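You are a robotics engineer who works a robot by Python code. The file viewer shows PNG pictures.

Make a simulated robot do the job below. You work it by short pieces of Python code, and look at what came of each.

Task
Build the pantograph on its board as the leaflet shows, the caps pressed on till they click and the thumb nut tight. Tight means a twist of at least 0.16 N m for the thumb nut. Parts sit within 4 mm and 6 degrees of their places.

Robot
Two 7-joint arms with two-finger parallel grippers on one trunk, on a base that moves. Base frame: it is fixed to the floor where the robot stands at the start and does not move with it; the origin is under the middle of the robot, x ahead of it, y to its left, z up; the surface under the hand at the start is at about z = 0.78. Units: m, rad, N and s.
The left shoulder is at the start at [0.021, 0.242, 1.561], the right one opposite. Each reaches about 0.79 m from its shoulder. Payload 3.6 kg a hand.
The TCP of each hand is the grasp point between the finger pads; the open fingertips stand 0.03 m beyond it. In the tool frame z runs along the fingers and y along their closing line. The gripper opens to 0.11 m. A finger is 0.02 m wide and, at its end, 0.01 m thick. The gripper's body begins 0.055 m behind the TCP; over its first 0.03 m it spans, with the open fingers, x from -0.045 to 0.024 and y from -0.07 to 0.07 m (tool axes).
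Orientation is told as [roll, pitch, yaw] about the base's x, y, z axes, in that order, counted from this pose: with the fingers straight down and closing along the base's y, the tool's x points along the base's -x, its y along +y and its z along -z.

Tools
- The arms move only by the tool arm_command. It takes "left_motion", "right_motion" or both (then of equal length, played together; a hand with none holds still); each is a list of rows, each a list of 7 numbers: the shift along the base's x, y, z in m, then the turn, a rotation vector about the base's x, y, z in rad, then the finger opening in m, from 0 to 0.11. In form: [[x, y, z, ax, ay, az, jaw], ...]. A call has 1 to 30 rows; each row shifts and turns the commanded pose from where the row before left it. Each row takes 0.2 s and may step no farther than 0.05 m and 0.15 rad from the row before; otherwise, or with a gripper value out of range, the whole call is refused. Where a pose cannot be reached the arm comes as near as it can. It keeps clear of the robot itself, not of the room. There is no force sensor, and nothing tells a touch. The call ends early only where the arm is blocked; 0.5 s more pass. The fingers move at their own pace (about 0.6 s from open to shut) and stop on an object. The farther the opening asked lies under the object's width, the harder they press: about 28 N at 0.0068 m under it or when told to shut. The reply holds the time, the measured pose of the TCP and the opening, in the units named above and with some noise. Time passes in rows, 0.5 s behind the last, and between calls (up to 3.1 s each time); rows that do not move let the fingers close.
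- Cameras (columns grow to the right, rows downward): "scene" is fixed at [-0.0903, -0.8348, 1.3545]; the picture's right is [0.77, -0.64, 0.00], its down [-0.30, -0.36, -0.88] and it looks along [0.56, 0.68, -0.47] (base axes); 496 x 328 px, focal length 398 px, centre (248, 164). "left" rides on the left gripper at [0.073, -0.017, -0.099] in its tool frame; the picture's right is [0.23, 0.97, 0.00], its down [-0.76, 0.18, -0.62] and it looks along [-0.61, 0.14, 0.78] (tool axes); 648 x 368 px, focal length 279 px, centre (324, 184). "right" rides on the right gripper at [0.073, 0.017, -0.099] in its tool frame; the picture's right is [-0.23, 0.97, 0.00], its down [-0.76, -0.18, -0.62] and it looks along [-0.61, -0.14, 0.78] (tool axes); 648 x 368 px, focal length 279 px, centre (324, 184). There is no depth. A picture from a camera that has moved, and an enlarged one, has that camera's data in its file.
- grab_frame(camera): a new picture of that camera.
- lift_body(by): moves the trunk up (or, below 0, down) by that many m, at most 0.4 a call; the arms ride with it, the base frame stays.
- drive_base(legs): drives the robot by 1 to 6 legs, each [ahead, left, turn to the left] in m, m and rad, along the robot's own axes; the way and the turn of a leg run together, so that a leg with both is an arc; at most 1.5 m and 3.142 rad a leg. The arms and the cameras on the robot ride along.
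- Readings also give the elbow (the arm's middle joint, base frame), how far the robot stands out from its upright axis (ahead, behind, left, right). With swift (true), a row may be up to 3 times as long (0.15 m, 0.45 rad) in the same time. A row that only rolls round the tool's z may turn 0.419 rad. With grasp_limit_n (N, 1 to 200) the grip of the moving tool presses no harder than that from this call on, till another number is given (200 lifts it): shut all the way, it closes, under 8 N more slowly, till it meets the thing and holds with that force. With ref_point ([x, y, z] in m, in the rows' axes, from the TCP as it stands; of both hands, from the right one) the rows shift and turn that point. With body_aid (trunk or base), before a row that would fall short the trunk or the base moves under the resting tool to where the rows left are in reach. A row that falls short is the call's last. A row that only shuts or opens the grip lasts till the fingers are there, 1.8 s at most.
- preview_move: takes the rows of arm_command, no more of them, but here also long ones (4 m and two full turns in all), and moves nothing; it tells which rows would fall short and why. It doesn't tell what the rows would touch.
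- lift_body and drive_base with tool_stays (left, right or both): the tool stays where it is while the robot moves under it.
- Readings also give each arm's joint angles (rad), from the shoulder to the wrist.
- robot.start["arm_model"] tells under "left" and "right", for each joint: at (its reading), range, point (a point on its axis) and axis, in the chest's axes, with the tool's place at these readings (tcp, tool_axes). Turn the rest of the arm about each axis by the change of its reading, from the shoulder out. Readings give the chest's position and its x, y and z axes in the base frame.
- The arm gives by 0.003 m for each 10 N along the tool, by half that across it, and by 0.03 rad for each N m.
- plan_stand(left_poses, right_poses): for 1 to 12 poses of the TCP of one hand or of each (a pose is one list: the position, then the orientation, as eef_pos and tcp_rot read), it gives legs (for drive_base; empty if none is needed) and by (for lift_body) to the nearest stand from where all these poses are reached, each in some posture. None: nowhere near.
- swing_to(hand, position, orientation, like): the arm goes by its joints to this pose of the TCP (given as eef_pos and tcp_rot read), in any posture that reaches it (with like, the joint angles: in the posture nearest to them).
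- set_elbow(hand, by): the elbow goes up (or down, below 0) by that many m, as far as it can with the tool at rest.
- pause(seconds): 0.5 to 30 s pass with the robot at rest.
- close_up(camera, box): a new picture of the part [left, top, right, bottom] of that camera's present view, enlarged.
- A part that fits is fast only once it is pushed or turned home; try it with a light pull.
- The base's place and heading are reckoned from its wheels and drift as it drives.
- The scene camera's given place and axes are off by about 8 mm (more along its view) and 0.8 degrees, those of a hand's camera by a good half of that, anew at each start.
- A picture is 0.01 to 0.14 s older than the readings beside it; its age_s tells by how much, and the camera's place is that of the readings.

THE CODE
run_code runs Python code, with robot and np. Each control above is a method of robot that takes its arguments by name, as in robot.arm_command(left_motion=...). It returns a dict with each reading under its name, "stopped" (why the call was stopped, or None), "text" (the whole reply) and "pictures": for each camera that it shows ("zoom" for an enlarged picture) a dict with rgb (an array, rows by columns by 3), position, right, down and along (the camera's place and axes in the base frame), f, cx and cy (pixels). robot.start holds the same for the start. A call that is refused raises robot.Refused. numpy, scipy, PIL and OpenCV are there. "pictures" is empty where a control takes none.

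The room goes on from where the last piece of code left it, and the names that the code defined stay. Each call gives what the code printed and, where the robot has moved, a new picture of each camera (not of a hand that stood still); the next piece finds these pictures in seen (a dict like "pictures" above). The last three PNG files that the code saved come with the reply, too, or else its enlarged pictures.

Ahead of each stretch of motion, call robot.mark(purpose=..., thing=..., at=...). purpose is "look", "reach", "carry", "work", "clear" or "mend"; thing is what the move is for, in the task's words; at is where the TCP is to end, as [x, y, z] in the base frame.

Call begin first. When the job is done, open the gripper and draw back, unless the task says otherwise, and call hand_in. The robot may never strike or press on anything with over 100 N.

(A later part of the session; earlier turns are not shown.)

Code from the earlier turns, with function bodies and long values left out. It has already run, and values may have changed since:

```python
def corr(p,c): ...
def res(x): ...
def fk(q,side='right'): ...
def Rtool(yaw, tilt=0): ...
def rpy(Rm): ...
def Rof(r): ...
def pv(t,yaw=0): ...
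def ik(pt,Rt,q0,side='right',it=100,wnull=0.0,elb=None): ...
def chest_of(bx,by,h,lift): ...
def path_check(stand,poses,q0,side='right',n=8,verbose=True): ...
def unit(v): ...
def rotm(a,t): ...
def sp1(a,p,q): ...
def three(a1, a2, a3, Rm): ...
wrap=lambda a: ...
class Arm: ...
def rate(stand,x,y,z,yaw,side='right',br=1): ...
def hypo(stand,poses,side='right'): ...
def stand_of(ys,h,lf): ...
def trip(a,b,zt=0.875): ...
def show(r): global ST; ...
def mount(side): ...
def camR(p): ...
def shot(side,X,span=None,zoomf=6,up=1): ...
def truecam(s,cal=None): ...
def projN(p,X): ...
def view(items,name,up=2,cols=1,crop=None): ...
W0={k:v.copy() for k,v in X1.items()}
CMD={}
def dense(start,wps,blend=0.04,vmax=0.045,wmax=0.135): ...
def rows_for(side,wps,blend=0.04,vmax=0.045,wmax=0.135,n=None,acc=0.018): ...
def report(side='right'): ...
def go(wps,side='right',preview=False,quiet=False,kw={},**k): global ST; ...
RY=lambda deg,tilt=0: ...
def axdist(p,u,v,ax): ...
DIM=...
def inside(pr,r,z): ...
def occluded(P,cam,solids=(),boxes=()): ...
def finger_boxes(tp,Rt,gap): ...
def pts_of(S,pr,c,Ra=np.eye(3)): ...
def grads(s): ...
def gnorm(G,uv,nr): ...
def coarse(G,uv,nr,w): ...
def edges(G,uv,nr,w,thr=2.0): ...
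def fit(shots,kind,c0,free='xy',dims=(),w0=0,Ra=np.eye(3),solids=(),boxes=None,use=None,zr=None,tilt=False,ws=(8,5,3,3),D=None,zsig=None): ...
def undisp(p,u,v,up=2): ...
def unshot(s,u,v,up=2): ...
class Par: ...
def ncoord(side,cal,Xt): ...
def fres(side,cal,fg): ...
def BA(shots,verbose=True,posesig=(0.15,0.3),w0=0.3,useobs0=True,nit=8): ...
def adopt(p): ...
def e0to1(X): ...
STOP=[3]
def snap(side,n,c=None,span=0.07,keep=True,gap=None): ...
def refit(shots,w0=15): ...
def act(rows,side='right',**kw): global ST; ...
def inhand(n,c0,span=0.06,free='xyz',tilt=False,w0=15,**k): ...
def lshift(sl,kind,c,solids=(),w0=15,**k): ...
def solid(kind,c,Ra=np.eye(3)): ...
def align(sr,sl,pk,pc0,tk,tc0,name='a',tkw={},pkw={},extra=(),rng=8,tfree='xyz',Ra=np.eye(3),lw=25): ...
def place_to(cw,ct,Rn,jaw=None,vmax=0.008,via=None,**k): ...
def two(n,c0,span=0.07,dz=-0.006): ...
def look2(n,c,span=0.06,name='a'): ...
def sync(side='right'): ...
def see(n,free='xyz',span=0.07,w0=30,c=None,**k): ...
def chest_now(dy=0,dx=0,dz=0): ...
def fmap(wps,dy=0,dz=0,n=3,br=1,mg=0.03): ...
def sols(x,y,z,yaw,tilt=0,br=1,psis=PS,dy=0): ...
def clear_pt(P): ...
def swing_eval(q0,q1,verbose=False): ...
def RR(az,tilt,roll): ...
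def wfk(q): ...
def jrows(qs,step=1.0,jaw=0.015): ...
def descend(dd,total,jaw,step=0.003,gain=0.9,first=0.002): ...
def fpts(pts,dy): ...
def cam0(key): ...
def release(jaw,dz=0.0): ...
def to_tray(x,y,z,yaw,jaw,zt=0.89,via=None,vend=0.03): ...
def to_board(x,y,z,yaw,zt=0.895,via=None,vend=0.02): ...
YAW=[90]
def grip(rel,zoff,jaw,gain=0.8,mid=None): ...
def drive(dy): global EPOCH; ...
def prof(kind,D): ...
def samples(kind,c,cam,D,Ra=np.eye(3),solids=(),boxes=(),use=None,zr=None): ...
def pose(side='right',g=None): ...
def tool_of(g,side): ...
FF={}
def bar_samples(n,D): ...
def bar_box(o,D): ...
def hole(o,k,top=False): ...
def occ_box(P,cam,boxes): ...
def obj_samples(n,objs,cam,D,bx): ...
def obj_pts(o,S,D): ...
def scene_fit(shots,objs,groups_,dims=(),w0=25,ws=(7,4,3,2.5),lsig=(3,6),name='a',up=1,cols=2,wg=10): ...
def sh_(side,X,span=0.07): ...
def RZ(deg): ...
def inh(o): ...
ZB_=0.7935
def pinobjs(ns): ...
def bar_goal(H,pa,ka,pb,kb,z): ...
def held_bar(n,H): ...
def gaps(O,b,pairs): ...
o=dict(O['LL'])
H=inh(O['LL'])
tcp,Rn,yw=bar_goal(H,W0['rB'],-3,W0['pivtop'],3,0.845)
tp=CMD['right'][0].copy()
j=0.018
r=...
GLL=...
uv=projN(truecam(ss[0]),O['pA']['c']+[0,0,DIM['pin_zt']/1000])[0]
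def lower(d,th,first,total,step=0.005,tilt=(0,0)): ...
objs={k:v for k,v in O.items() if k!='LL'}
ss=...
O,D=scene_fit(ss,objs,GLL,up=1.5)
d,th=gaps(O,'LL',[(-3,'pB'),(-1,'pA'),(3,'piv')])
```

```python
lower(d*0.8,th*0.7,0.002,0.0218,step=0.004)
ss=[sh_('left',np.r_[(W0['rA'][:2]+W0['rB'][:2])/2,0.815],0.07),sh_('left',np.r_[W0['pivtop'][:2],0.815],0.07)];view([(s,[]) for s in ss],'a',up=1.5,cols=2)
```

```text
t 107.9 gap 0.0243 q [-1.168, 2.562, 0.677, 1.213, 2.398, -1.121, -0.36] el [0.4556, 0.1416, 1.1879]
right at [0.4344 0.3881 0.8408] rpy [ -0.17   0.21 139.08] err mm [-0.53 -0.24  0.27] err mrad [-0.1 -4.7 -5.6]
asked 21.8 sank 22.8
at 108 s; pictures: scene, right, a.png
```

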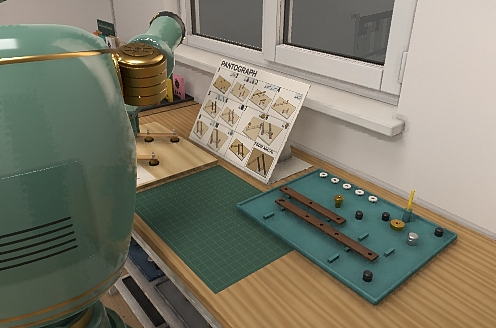

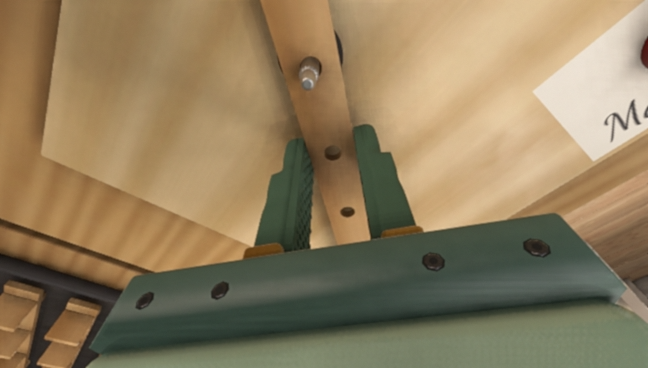

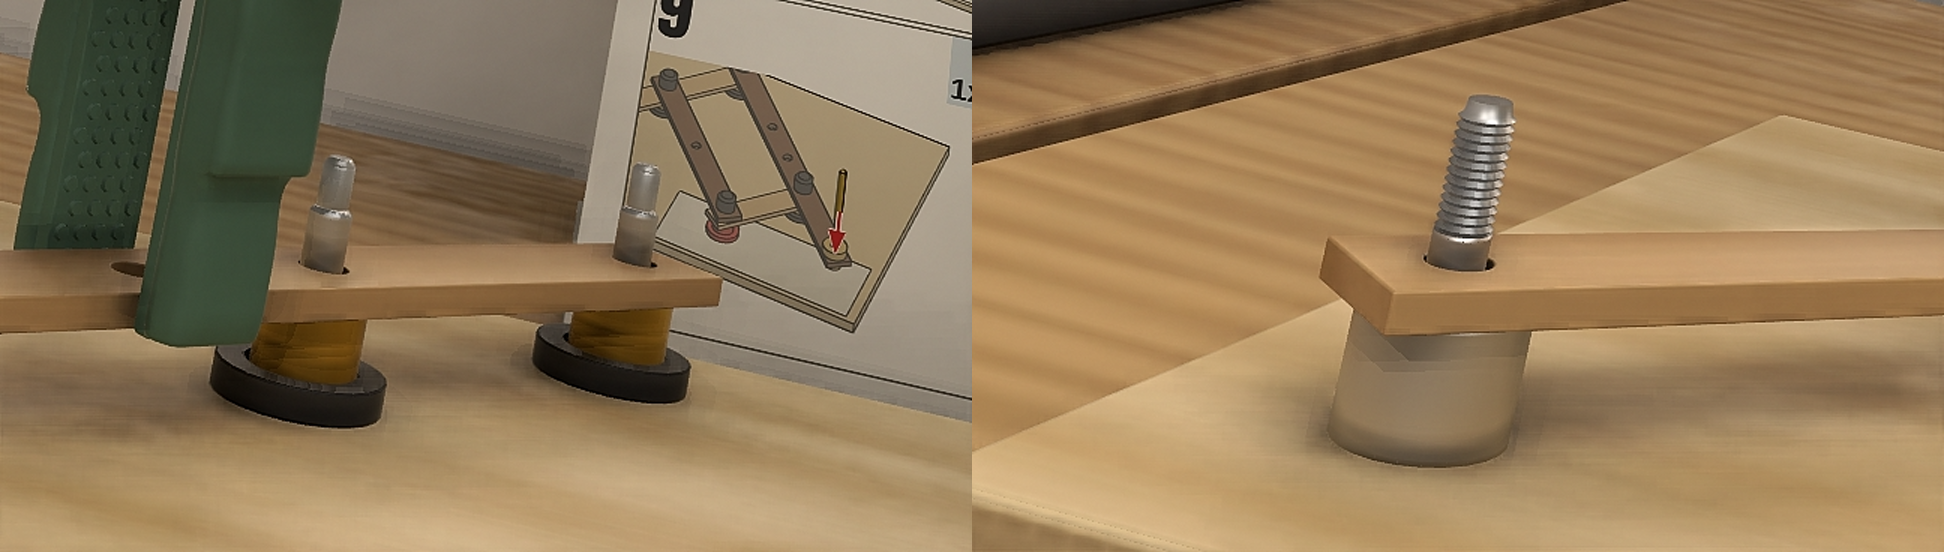

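```python
def path(pts,jaw,blend,vend=0.02,preview=False):
    """pts: (x,y,z,yaw)"""
    wps=[(p[:3],RY(p[3]),CMD['right'][2] if i==0 else jaw) for i,p in enumerate(pts)]
    rows=rows_for('right',wps,blend=blend,vmax=[0.045]*(len(wps)-1)+[vend])
    if len(rows)>30: raise Exception('rows %d'%len(rows))
    if preview: return robot.preview_move(right_motion=rows)['text']
    r=go(wps,blend=blend,vmax=[0.045]*(len(wps)-1)+[vend])
    if r is None: raise Exception('not in reach')
    YAW[0]=pts[-1][3];STOP[0]+=1;return r
def to_washer(n,zl=0.885,**k):
    tp=CMD['right'][0];y0=YAW[0];x,y=W0[n][:2];f=lambda t:y0*(1-t)
    robot.mark(purpose='reach',thing='washer',at=[float(x),float(y),0.821])
    return path([(tp[0],tp[1],zl,y0),(0.545,0.04,0.88,f(0.45)),(0.60,min(-0.16,y*0.62),0.865,f(0.85)),(0.69,y,0.852,0),(x,y,0.848,0),(x,y,0.833,0)],0.031,[0.02,0.1,0.06,0.03,0.008],**k)
for n in['W1','W2','W3','W4','W5']: print(W0[n])
release(0.036,-0.0003)
to_washer('W5')
its=[]
for n in['W5','W4','W3']:
    FF[n]=f=see(n,span=0.06);its+=f['items']
its.append((shot('scene',np.array([0.76,-0.35,0.95]),span=0.35),[]))
view(its,'a',up=1.5,cols=2)
```

```text
[ 0.7398 -0.1883  0.7972]
[ 0.7402 -0.2301  0.7972]
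[ 0.7392 -0.2718  0.7972]
[ 0.7385 -0.3131  0.7972]
[ 0.738  -0.3554  0.7972]
t 108.6 gap 0.0364 q [-1.166, 2.559, 0.677, 1.216, 2.396, -1.121, -0.358] el [0.4556, 0.1416, 1.1876]
right at [0.435  0.3864 0.8415] rpy [ -0.09   0.25 139.07] err mm [ 0.06 -1.91  1.24] err mrad [-1.7 -4.4 -5.7]
t 113.8 rows 24 gap 0.0314 q [1.634, 2.217, -2.206, 0.908, 2.485, -1.26, 0.257] el [0.4817, -0.3077, 1.1478] chest [0.0125, -0.0663, 1.1496]
right at [ 0.7368 -0.356   0.8328] rpy [ 0.05  0.15 -0.12] err mm [-1.15 -0.61 -0.24] err mrad [ 0.8  2.5 -2. ]
W5 [ 0.7383 -0.3564  0.7927] map err [ 0.27 -1.06 -0.06] rel to tcp [  1.42  -0.45 -40.01] med 0.24 144
W4 [ 0.7386 -0.3142  0.7928] map err [ 0.1  -1.15  0.03] rel to tcp [  1.71  41.74 -39.93] med 0.16 109
W3 [ 0.7389 -0.272   0.7929] map err [-0.28 -0.15  0.06] rel to tcp [  2.05  84.   -39.9 ] med 0.18 140
at 114 s; pictures: scene, right, a.png
```

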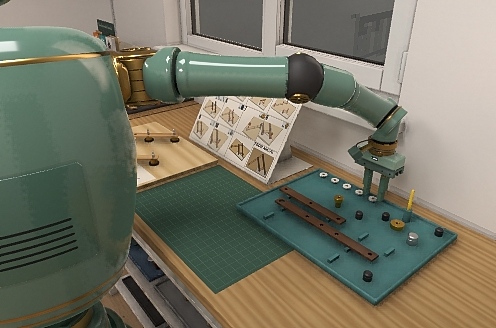

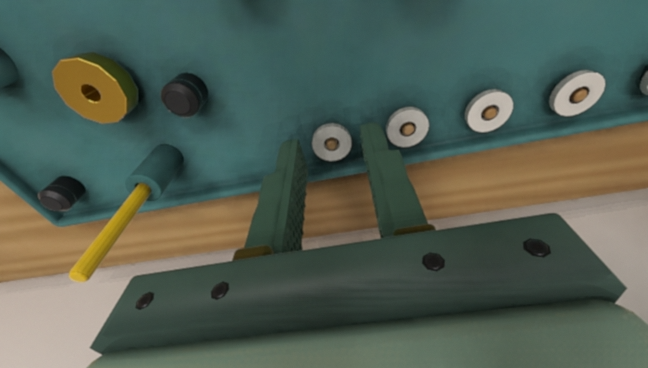

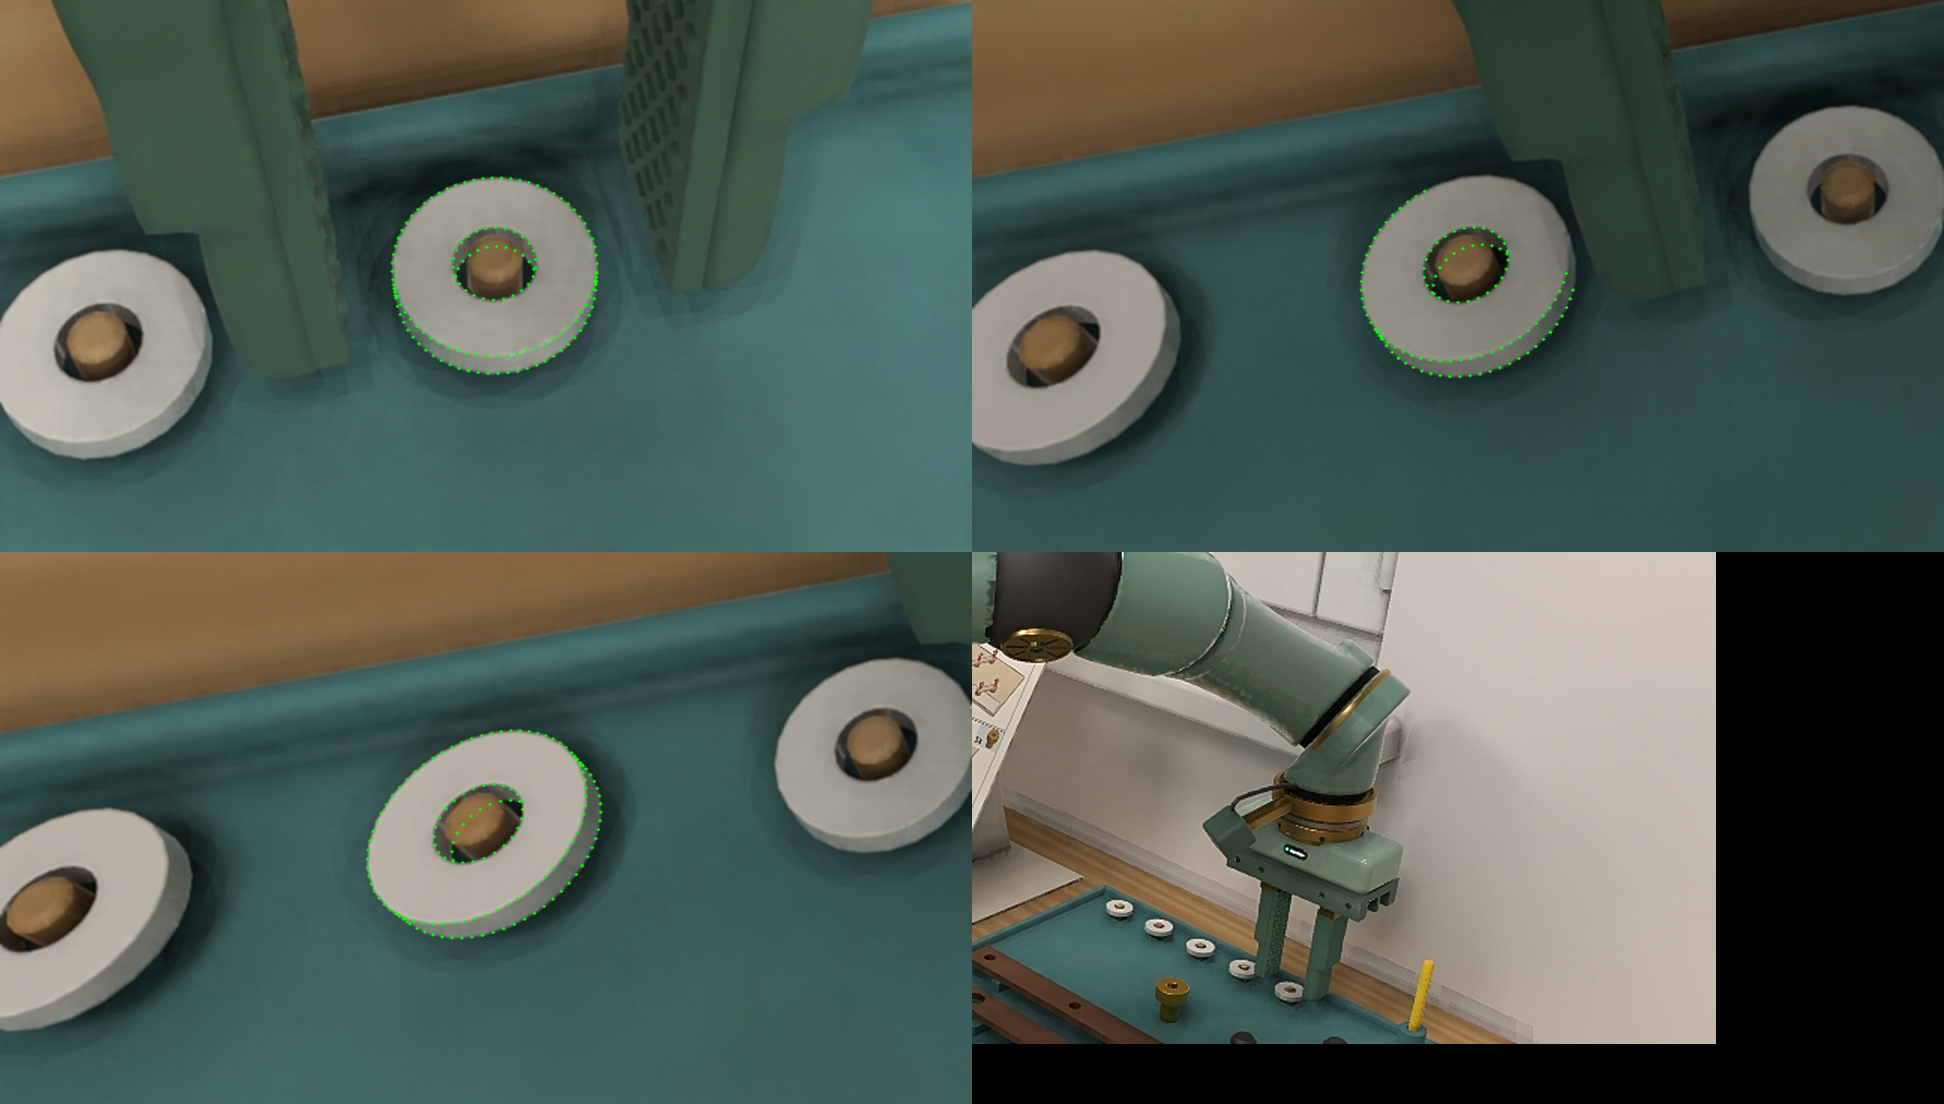

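```python
for n in['W5','W4','W3']: W0[n][:2]=FF[n]['c'][:2]
def pick_washer(n):
    rel=FF[n]['rel'];dz=rel[2]+0.028
    act([[rel[0],rel[1],dz*0.45,0,0,0,0.030],[0,0,dz*0.55,0,0,0,0.029],[0,0,0,0,0,0,0.027],[0,0,0,0,0,0,0.018]])
    f=inhand(n,FF[n]['c'],span=0.05);return f
f=pick_washer('W5');view(f['items'],'a',up=1.5);ct=f['ct']
def washer_to(tn,yaw,ct,preview=False,v2=(0.555,0.05,0.885),ztip=None):
    tp=CMD['right'][0];ztip=ZB_+(DIM['piv_zt'] if tn=='pivtop' else DIM['pin_zt'])/1000
    t=np.r_[W0[tn][:2],ztip+0.005]-RY(yaw)@ct
    if not preview: robot.mark(purpose='carry',thing='washer',at=[float(t[0]),float(t[1]),0.849])
    return path([(tp[0],tp[1],0.848,0),(0.67,tp[1]+0.01*(tp[1]<-0.22),0.862,0),(0.60,min(-0.15,tp[1]*0.55),0.875,yaw*0.2),(*v2,yaw*0.55),(t[0],t[1],0.892,yaw),(*t,yaw)],CMD['right'][2],[0.012,0.04,0.08,0.1,0.012],preview=preview)
for v2 in[(0.555,0.05,0.885),(0.53,0.05,0.885),(0.57,0.1,0.88)]:
    try: print(v2,washer_to('pivtop',35,ct,True,v2))
    except Exception as e: print(e)
```

```text
t 115.6 gap 0.021 q [1.756, 2.217, -2.222, 0.857, 2.386, -1.293, 0.279] el [0.4811, -0.3077, 1.1353]
right at [ 0.7386 -0.3571  0.8209] rpy [-0.06  0.21 -0.08] err mm [-0.82 -1.31 -0.13] err mrad [-1.   3.6 -1.3]
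W5 in hand mm [ 0.27  0.01 26.99] world [ 0.7382 -0.3571  0.7939] axis mrad [0. 0.] med 0.46 103
(0.555, 0.05, 0.885) every row is in reach
(0.53, 0.05, 0.885) every row is in reach
(0.57, 0.1, 0.88) every row is in reach
at 116 s; pictures: scene, right, a.png
```

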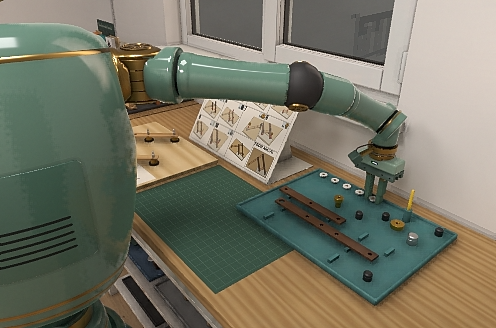

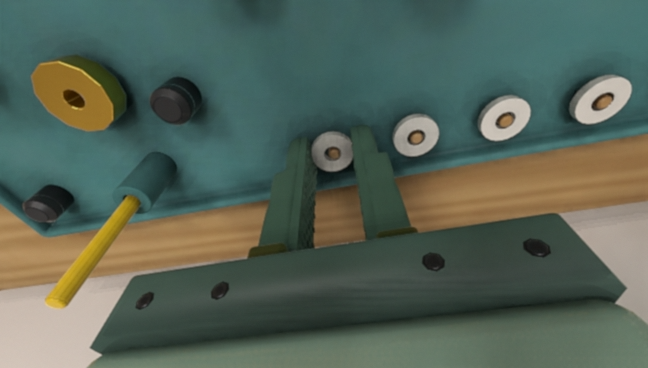

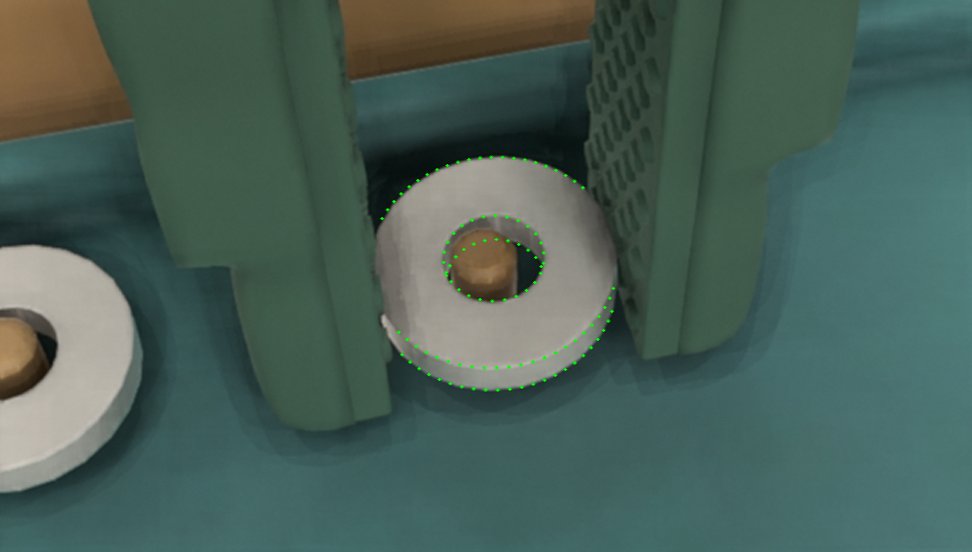

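```python
ct=np.array([0.0,0,0.0275])
washer_to('pivtop',35,ct)
def barobj(n,pa,ka,pb,kb,z):
    u=unit(np.r_[pb[:2]-pa[:2],0])*np.sign(kb-ka);c=np.r_[(pa[:2]+pb[:2])/2,z]-u*(ka+kb)/2*DIM['pitch']/1000
    return dict(bar=n,c=c,Ra=RZ(np.degrees(np.arctan2(u[1],u[0]))))
PN={'pivtop':'piv','rA':'pA','rB':'pB','rC':'pC','rR':'pR'};PLACED=dict(w=[],cap=[],bars=['LL','LS'])
def board_objs(tn):
    o=pinobjs([tn]);z1=ZB_+0.0179;z2=z1+(DIM['bar_h']+DIM['w_h'])/1000
    if tn in('pivtop','rA','rB'): o['LL']=barobj('LL',W0['rB'],-3,W0['pivtop'],3,z1)
    else: o['LS']=barobj('LS',W0['rC'],-1,W0['rR'],1,z1)
    if tn in PLACED['w']: o['w']=dict(kind='washer',c=np.r_[W0[tn][:2],z1+DIM['bar_h']/1000],Ra=np.eye(3))
    if 'DS' in PLACED['bars'] and tn in('rA','rR'): o['DS']=barobj('DS',W0['rA'],-2,W0['rR'],2,z2)
    if 'DL' in PLACED['bars'] and tn in('rB','rC'): o['DL']=barobj('DL',W0['rB'],-3,W0['rC'],1,z2)
    return o
def over_pin(kind,ct,tn,name='a',span=0.075,zoff=-0.012,tiltsig=15,**k):
    tp,Rt=pose();objs=board_objs(tn);st=list(objs);objs['part']=dict(kind=kind,c=tp+Rt@ct,Ra=np.eye(3),held=True);p=PN[tn]
    ss=[sh_('right',objs['part']['c']+[0,0,zoff],span),sh_('left',objs['part']['c']+[0,0,zoff],span)]
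    g=[(st,[3,3,2,0,0,0])]+[([n],[.6,.6,.2,0,0,4 if 'bar' in objs[n] else 0]) for n in st if n!=p]+[(['part'],[1.5,1.5,1.5,tiltsig,tiltsig,0])]
    O,D=scene_fit(ss,objs,g,name=name,up=1.5,cols=2,lsig=(3,2),**k)
    d=O[p]['c']+[0,0,(DIM['pin_zt'] if p!='piv' else DIM['piv_zt'])/1000]-O['part']['c']
    print('tip minus part mm',(d*1000).round(2),'pin at',O[p]['c'],'in hand',(Rt.T@(O['part']['c']-tp)*1000).round(2),'part axis mrad',(O['part']['Ra'][:2,2]*1000).round(0));return d,O
d,O=over_pin('washer',ct,'pivtop')
```

```text
t 121.5 rows 25 gap 0.021 q [1.405, 0.248, -0.956, 0.738, 1.634, -2.026, 1.819] el [0.3585, 0.186, 1.0582] chest [0.0117, -0.0673, 1.1513]
right at [0.3342 0.4748 0.8727] rpy [-0.41  0.07 34.59] err mm [-0.81  0.01  0.53] err mrad [-6.6 -3.  -7.2]
fit {'r:piv': (0.72, 68), 'r:LL': (0.2, 117), 'r:part': (0.39, 105), 'l:piv': (0.42, 95), 'l:LL': (0.27, 122), 'l:part': (0.58, 88)} left corr [ 1.5  0.3 -0.6 -0.6 -0.6  0.6] {}
tip minus part mm [ 1.26  0.69 -6.51] pin at [0.3353 0.4751 0.793 ] in hand [ 0.32 -0.03 27.  ] part axis mrad [-3. 23.]
at 122 s; pictures: scene, right, a.png
```

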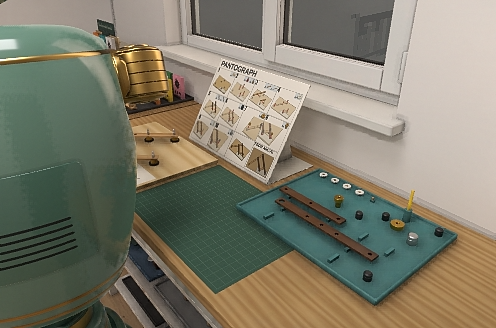

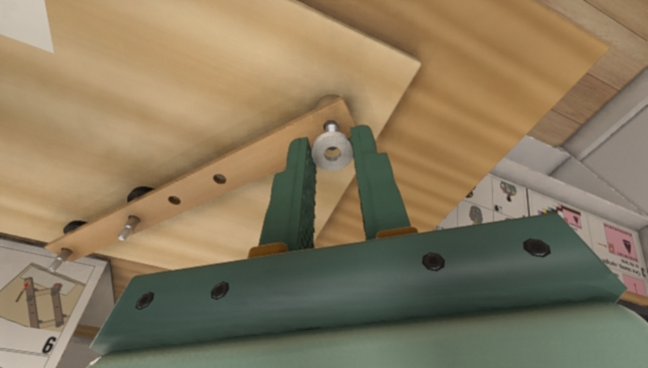

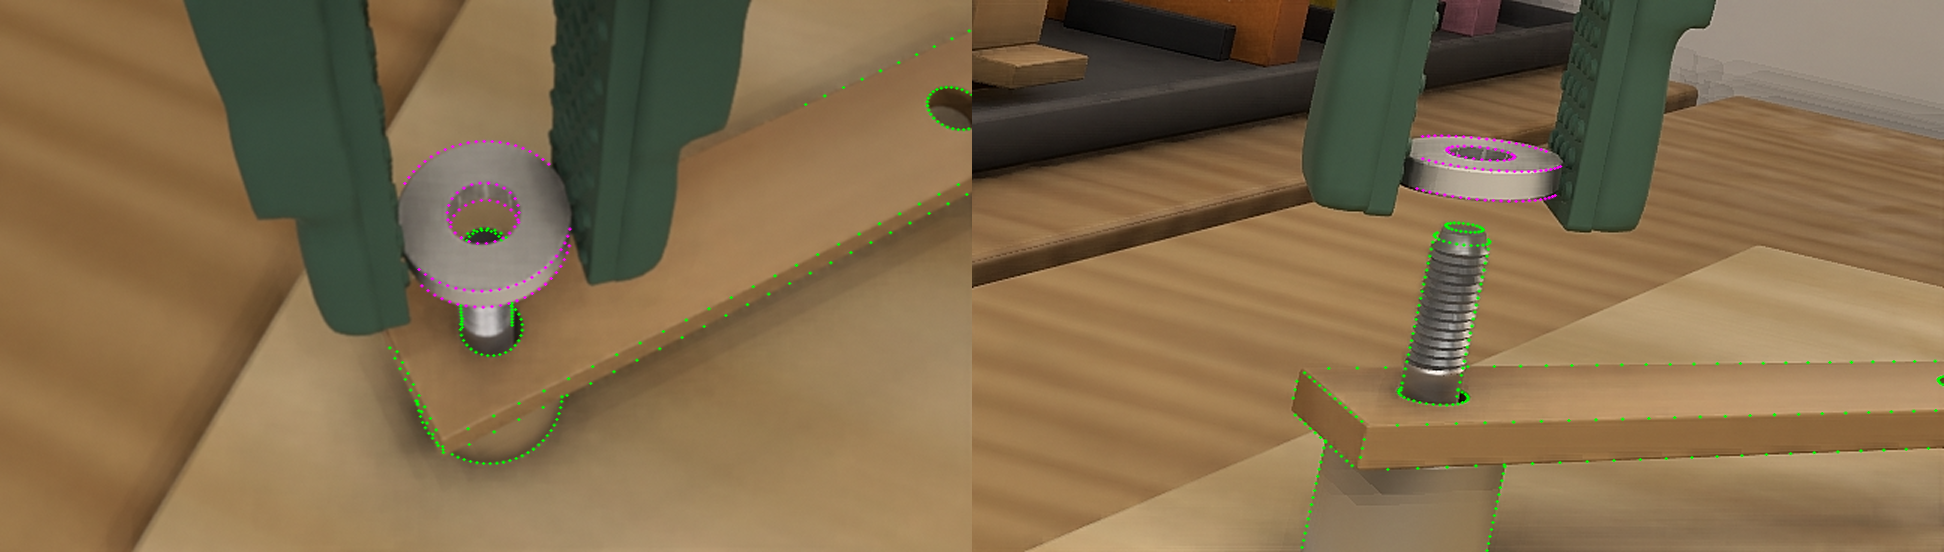

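```python
def washer_down(d,O,tn):
    ztip=(DIM['piv_zt'] if tn=='pivtop' else DIM['pin_zt'])/1000;tp,Rt=pose();below=0.03-(tp[2]-O['part']['c'][2])
    lower(d*0.9,0,0.0015,-d[2]+ztip-0.0179-DIM['bar_h']/1000-max(below,0)-0.0012,step=0.004)
    s1=sh_('left',np.r_[W0[tn][:2],0.82],0.07);s2=sh_('right',np.r_[W0[tn][:2],0.82],0.06);view([(s2,[]),(s1,[])],'a',up=1.2,cols=2)
washer_down(d,O,'pivtop')
```

```text
t 123.4 gap 0.021 q [1.384, 0.227, -0.963, 0.67, 1.576, -1.939, 1.74] el [0.3515, 0.1868, 1.0513]
right at [0.3355 0.4763 0.8484] rpy [-0.4   0.09 34.5 ] err mm [-0.68  0.89  1.1 ] err mrad [-6.6 -2.7 -8.7]
asked 24.9 sank 24.2
at 123 s; pictures: scene, right, a.png
```

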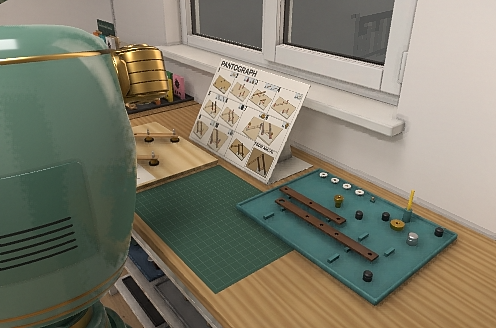

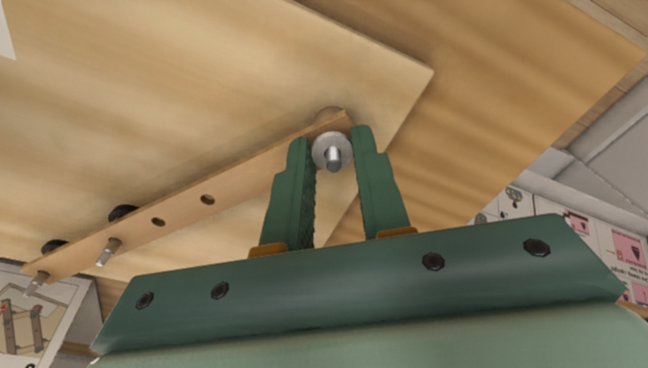

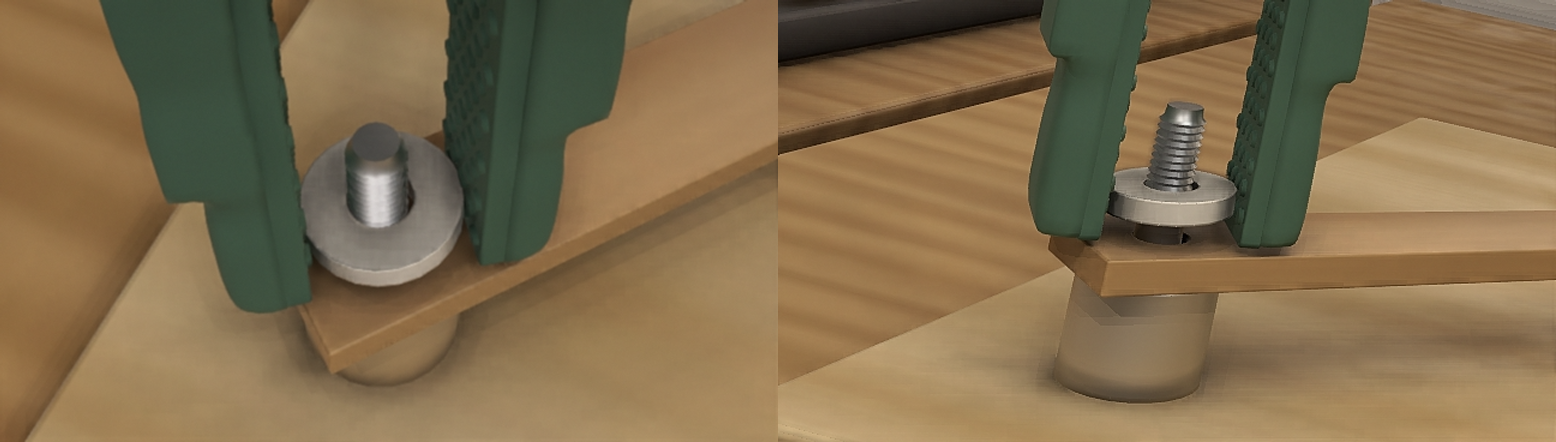

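```python
def next_washer(n,prev):
    release(0.031,-0.0005);PLACED['w'].append(prev)
    to_washer(n);FF[n]=f=see(n,span=0.06)
    return f['items']+[(sh_('left',np.r_[W0[prev][:2],0.82],0.06),[])]
its=next_washer('W4','pivtop');view(its,'a',up=1.2,cols=2)
```

```text
t 123.9 gap 0.0312 q [1.381, 0.23, -0.963, 0.679, 1.576, -1.941, 1.735] el [0.3549, 0.1866, 1.05]
right at [0.336  0.4749 0.8471] rpy [-0.45  0.14 35.  ] err mm [-0.13 -0.53  0.32] err mrad [-7.9 -2.5  0.1]
t 129.2 rows 24 gap 0.0312 q [1.553, 2.194, -2.157, 1.049, 2.438, -1.201, 0.382] el [0.4828, -0.3052, 1.1654] chest [0.0118, -0.0675, 1.1515]
right at [ 0.7376 -0.314   0.8338] rpy [-0.16  0.48 -0.28] err mm [-0.95  0.25  0.84] err mrad [-2.7  8.4 -4.8]
W4 [ 0.7386 -0.3131  0.7927] map err [ 0.07  1.18 -0.08] rel to tcp [  1.02   0.93 -41.12] med 0.22 143
at 129 s; pictures: scene, right, a.png
```

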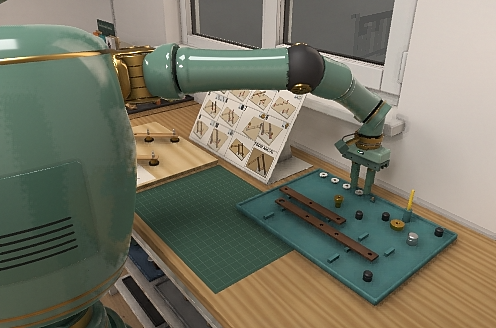

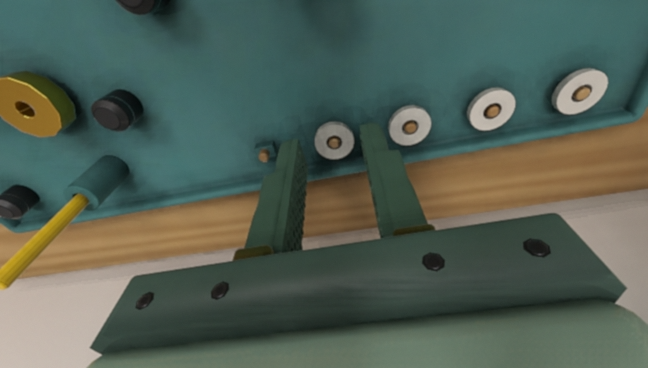

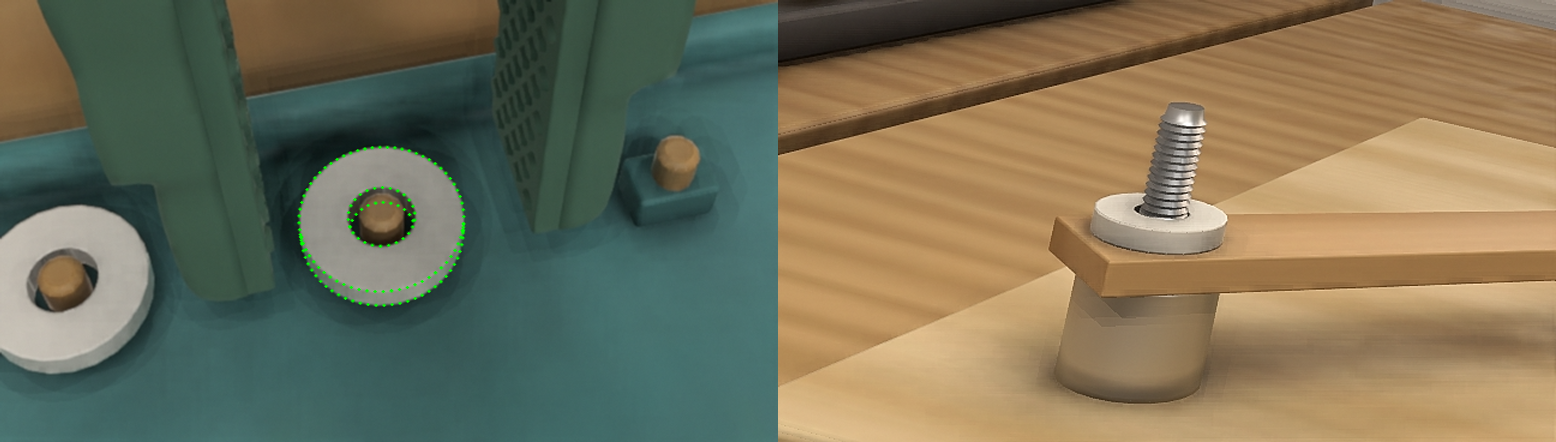

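```python
def pick_washer(n):
    rel=FF[n]['rel'];dz=rel[2]+0.0285
    act([[rel[0]*0.8,rel[1]*0.8,dz*0.45,0,0,0,0.030],[0,0,dz*0.55,0,0,0,0.029],[0,0,0,0,0,0,0.027],[0,0,0,0,0,0,0.018]])
    f=inhand(n,FF[n]['c'],span=0.05)
    assert 0.0195<ST['right_finger_gap']<0.0225 and f['med']<0.9 and 0.025<f['ct'][2]<0.030
    return f
f=pick_washer('W4');ct=f['ct']
washer_to('rA',20,ct)
d,O=over_pin('washer',ct,'rA')
```

```text
t 130.8 gap 0.0211 q [1.62, 2.189, -2.187, 1.028, 2.395, -1.197, 0.391] el [0.4852, -0.3, 1.1546]
right at [ 0.7398 -0.3138  0.8215] rpy [-0.35  0.16 -0.21] err mm [ 0.44 -0.32  1.1 ] err mrad [-6.   2.7 -3.6]
W4 in hand mm [ 0.36 -0.12 27.4 ] world [ 0.7394 -0.3141  0.7941] axis mrad [0. 0.] med 0.45 105
t 135.4 rows 21 gap 0.0209 q [1.18, 0.799, -0.899, 1.323, 1.848, -2.093, 2.117] el [0.4948, 0.073, 1.0364] chest [0.0118, -0.0677, 1.1531]
right at [0.4693 0.3582 0.8683] rpy [-0.26  0.18 19.83] err mm [ 0.01 -1.35 -1.01] err mrad [-5.4  1.5 -2.9]
fit {'r:rA': (0.41, 69), 'r:pA': (0.39, 31), 'r:LL': (0.25, 142), 'r:part': (0.39, 101), 'l:rA': (0.25, 174), 'l:pA': (0.34, 112), 'l:LL': (0.16, 278), 'l:part': (0.42, 86)} left corr [ 1.5 -0.2 -0.4 -1.8 -1.7  0.7] {}
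tip minus part mm [ 0.49  0.9  -5.55] pin at [0.469  0.3587 0.7925] in hand [ 0.81 -0.03 26.86] part axis mrad [20. -8.]
at 135 s; pictures: scene, right, a.png
```

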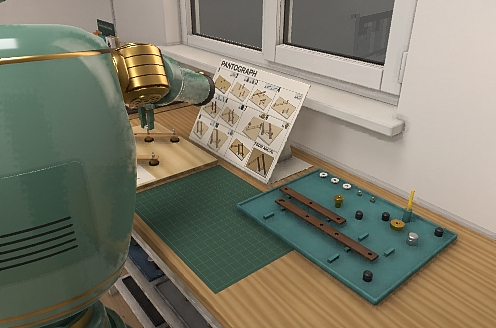

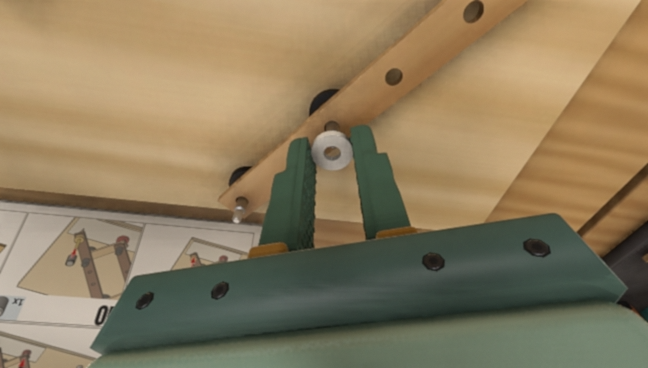

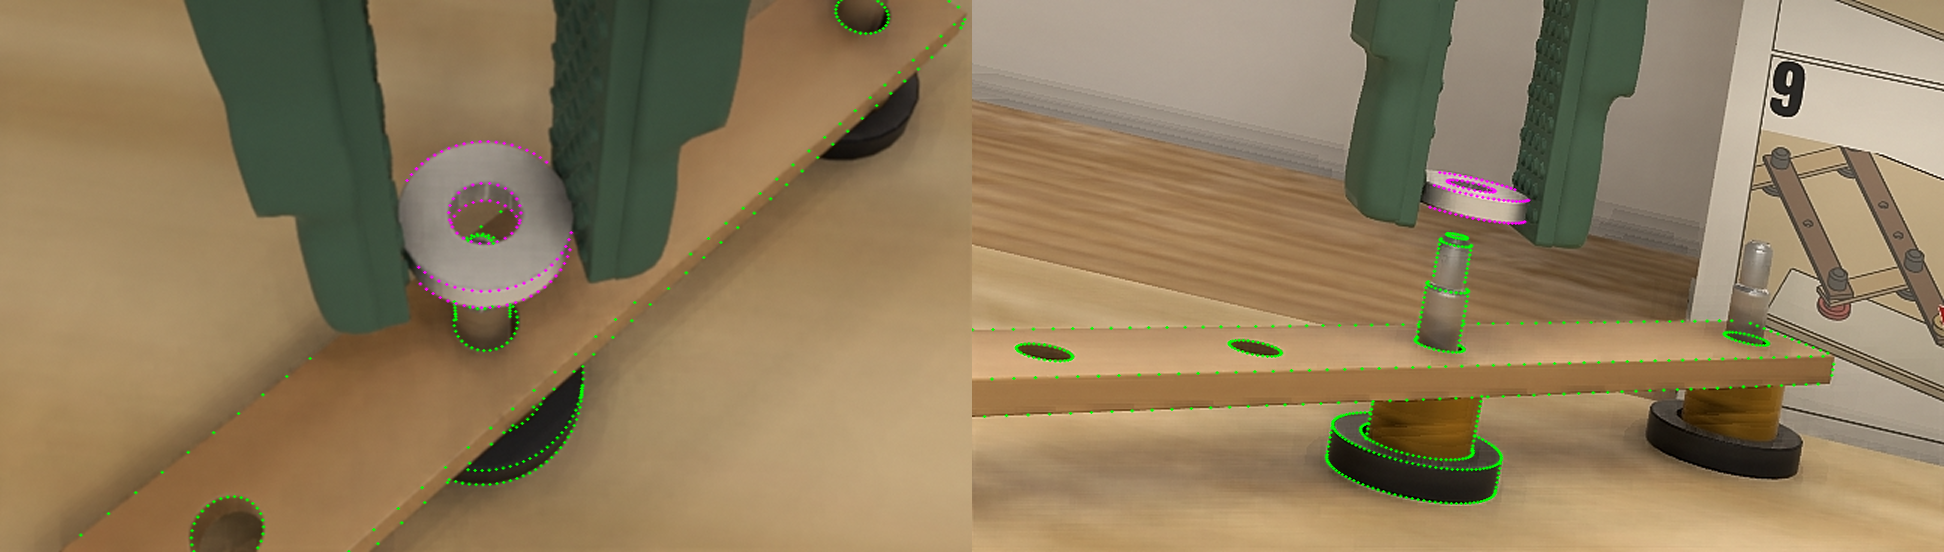

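```python
def washer_down(d,O,tn):
    ztip=(DIM['piv_zt'] if tn=='pivtop' else DIM['pin_zt'])/1000;tp,Rt=pose();ct=Rt.T@(O['part']['c']-tp);below=0.03-ct[2]
    lower(d*0.9,0,0.0015,-d[2]+ztip-0.0179-DIM['bar_h']/1000-max(below,0)-0.0008,step=0.004)
    d2,O2=over_pin('washer',ct,tn,name='b',zoff=0)
    assert np.hypot(d2[0],d2[1])<0.0014 and d2[2]>0.013
washer_down(d,O,'rA')
its=next_washer('W3','rA');view(its,'a',up=1.2,cols=2)
```

```text
t 136.9 gap 0.0209 q [1.145, 0.782, -0.895, 1.293, 1.792, -2.035, 2.068] el [0.4909, 0.0717, 1.031]
right at [0.4697 0.3597 0.8483] rpy [-0.28  0.11 19.86] err mm [-0.03 -0.63  0.45] err mrad [-5.2  0.1 -2.4]
asked 21.4 sank 19.9
fit {'r:rA': (0.43, 74), 'r:pA': (0.61, 87), 'r:LL': (0.26, 109), 'r:part': (0.52, 88), 'l:rA': (0.26, 174), 'l:pA': (0.49, 100), 'l:LL': (0.17, 261), 'l:part': (0.36, 70)} left corr [ 1.   1.   0.1 -1.5 -1.5  0.5] {}
tip minus part mm [-0.25  0.46 15.11] pin at [0.4686 0.3597 0.7933] in hand [ 0.92 -0.04 26.72] part axis mrad [20. -5.]
t 137.7 gap 0.0313 q [1.145, 0.78, -0.895, 1.288, 1.791, -2.033, 2.065] el [0.4899, 0.0717, 1.0291]
right at [0.4697 0.3602 0.8479] rpy [-0.28  0.12 19.87] err mm [-0.04 -0.2   0.47] err mrad [-5.3  0.3 -2.2]
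t 142.3 rows 20 gap 0.0313 q [1.422, 2.145, -2.11, 1.164, 2.454, -1.101, 0.454] el [0.4966, -0.2854, 1.1812] chest [0.0121, -0.0691, 1.1516]
right at [ 0.7395 -0.2733  0.835 ] rpy [-0.16  0.05  0.02] err mm [ 0.59 -1.33  2.01] err mrad [-2.8  0.9  0.3]
W3 [ 0.7394 -0.2718  0.794 ] map err [0.54 0.19 1.25] rel to tcp [ -0.06   1.52 -40.96] med 0.27 143
at 142 s; pictures: scene, right, b.png, a.png
```

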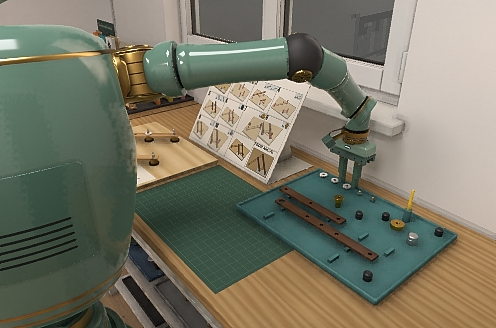

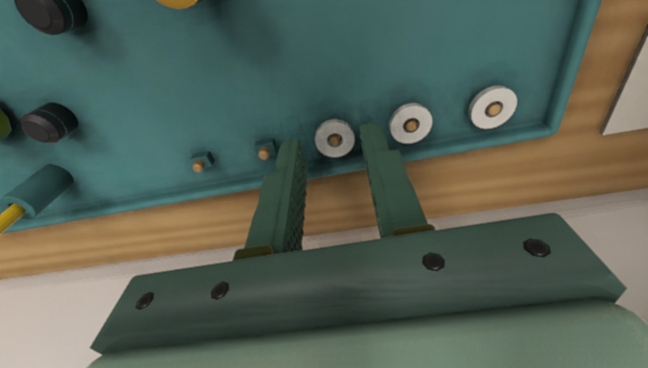

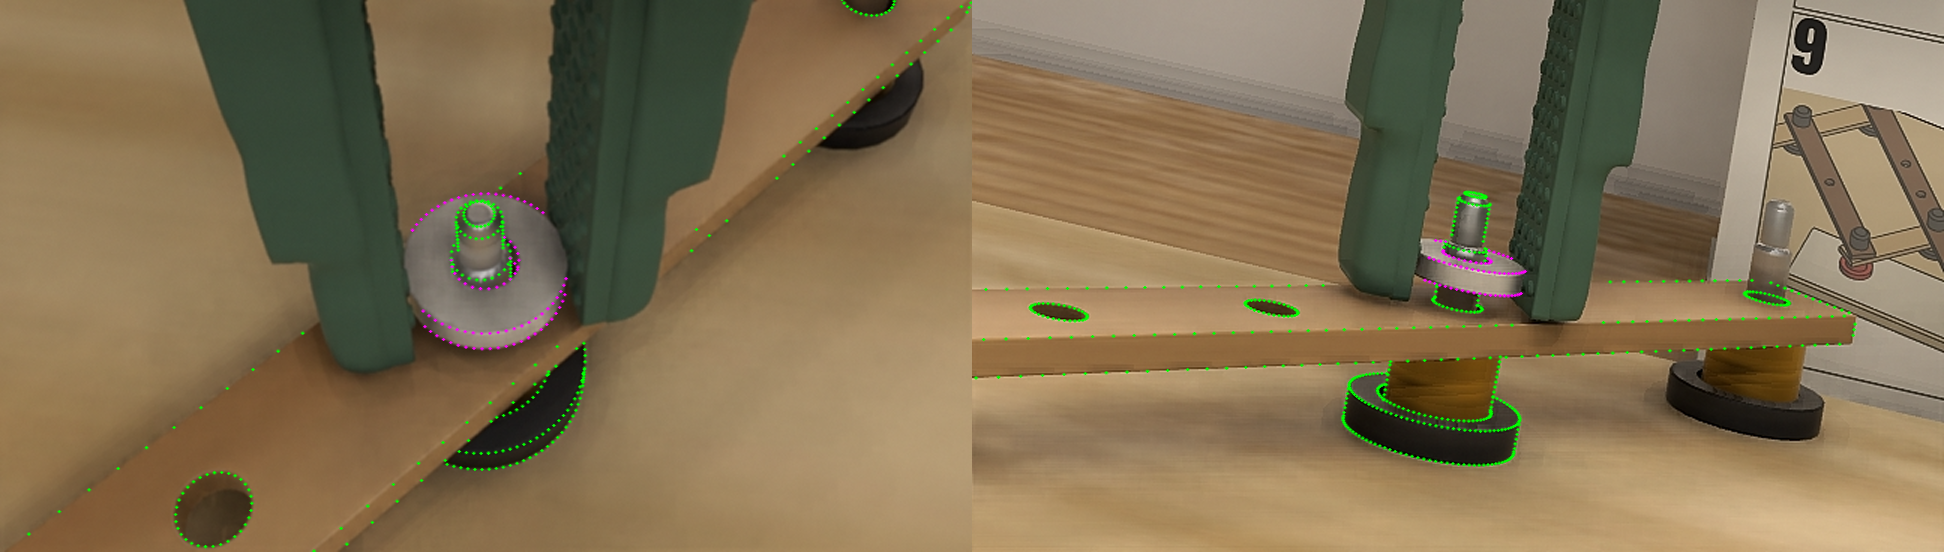

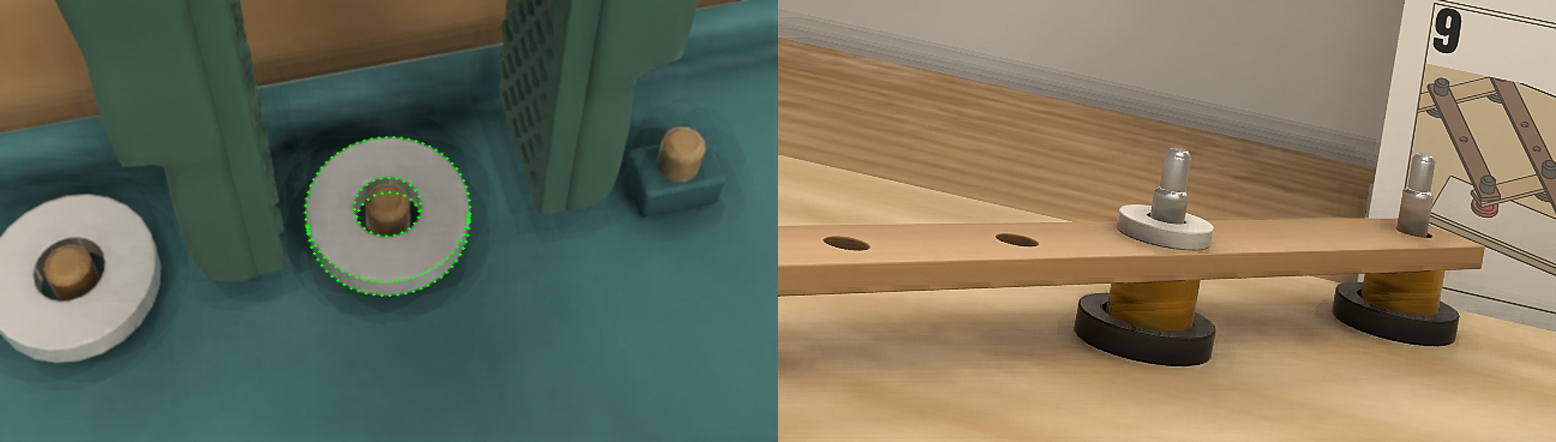

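```python
def washer_down(d,O,tn):
    assert np.hypot(d[0],d[1])<0.005 and -0.011<d[2]<-0.003
    ztip=(DIM['piv_zt'] if tn=='pivtop' else DIM['pin_zt'])/1000;tp,Rt=pose();ct=Rt.T@(O['part']['c']-tp);below=0.03-ct[2]
    lower(d*0.9,0,0.0015,-d[2]+ztip-0.0179-DIM['bar_h']/1000-max(below,0)-0.0008,step=0.004)
    d2,O2=over_pin('washer',ct,tn,name=None,zoff=0)
    assert np.hypot(d2[0],d2[1])<0.0014 and d2[2]>0.013
f=pick_washer('W3');ct=f['ct']
washer_to('rB',15,ct,v2=(0.55,0.05,0.885))
d,O=over_pin('washer',ct,'rB',name='b')
washer_down(d,O,'rB')
its=next_washer('W2','rB');view(its,'a',up=1.2,cols=2)
```

```text
t 144.4 gap 0.0215 q [1.456, 2.122, -2.161, 1.148, 2.447, -1.072, 0.447] el [0.5002, -0.2786, 1.1721]
right at [ 0.7387 -0.2715  0.8203] rpy [-0.32  0.12  0.03] err mm [-0.2  -0.75 -0.19] err mrad [-5.6  2.1  0.5]
W3 in hand mm [ 0.18 -0.07 26.94] world [ 0.7384 -0.2717  0.7934] axis mrad [0. 0.] med 0.37 104
t 148.7 rows 19 gap 0.0215 q [1.005, 0.977, -0.716, 1.419, 1.866, -2.096, 2.082] el [0.5264, 0.0117, 1.0355] chest [0.0123, -0.0673, 1.1512]
right at [0.5363 0.3014 0.867 ] rpy [-0.16  0.02 14.87] err mm [ 0.26 -0.17 -1.84] err mrad [-2.8 -0.4 -2.2]
fit {'r:rB': (0.48, 66), 'r:pB': (0.5, 30), 'r:LL': (0.16, 60), 'r:part': (0.35, 109), 'l:rB': (0.25, 175), 'l:pB': (0.56, 111), 'l:LL': (0.23, 162), 'l:part': (0.38, 93)} left corr [ 1.2 -0.3 -0.8 -0.7 -0.9  0.2] {}
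tip minus part mm [ 0.31 -0.55 -4.31] pin at [0.5365 0.3007 0.7921] in hand [ 0.11 -0.08 27.15] part axis mrad [ 6. -7.]
t 150.6 gap 0.0215 q [0.972, 0.96, -0.71, 1.391, 1.812, -2.04, 2.033] el [0.5234, 0.0164, 1.0293]
right at [0.5373 0.301  0.8473] rpy [-0.16  0.03 14.96] err mm [ 0.96 -0.11 -1.04] err mrad [-2.8 -0.2 -0.6]
asked 20.5 sank 18.9
fit {'r:rB': (0.4, 71), 'r:pB': (0.58, 89), 'r:LL': (0.23, 29), 'r:part': (0.41, 94), 'l:rB': (0.27, 176), 'l:pB': (0.72, 97), 'l:LL': (0.28, 150), 'l:part': (0.32, 73)} left corr [ 0.6 -0.8 -0.5 -0.8 -0.6  0.1] {}
tip minus part mm [-0.36 -0.31 15.37] pin at [0.5368 0.3004 0.7922] in hand [ 0.23 -0.15 27.07] part axis mrad [ 9. -2.]
t 151.2 gap 0.0316 q [0.972, 0.962, -0.712, 1.395, 1.813, -2.042, 2.035] el [0.5234, 0.0164, 1.0293]
right at [0.537  0.3006 0.8477] rpy [-0.18  0.04 14.97] err mm [ 0.63 -0.53 -0.14] err mrad [-3.1 -0.2 -0.6]
t 155.4 rows 18 gap 0.0316 q [1.26, 2.082, -2.039, 1.253, 2.484, -1.002, 0.517] el [0.51, -0.2627, 1.1978] chest [0.0124, -0.0677, 1.1516]
right at [ 0.7398 -0.2316  0.8318] rpy [-0.27 -0.   -0.06] err mm [-0.33 -1.51 -1.22] err mrad [-4.8 -0.  -1. ]
W2 [ 0.7404 -0.2303  0.793 ] map err [ 0.25 -0.2   0.24] rel to tcp [  0.58   1.3  -38.74] med 0.19 141
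at 155 s; pictures: scene, right, b.png, a.png
```

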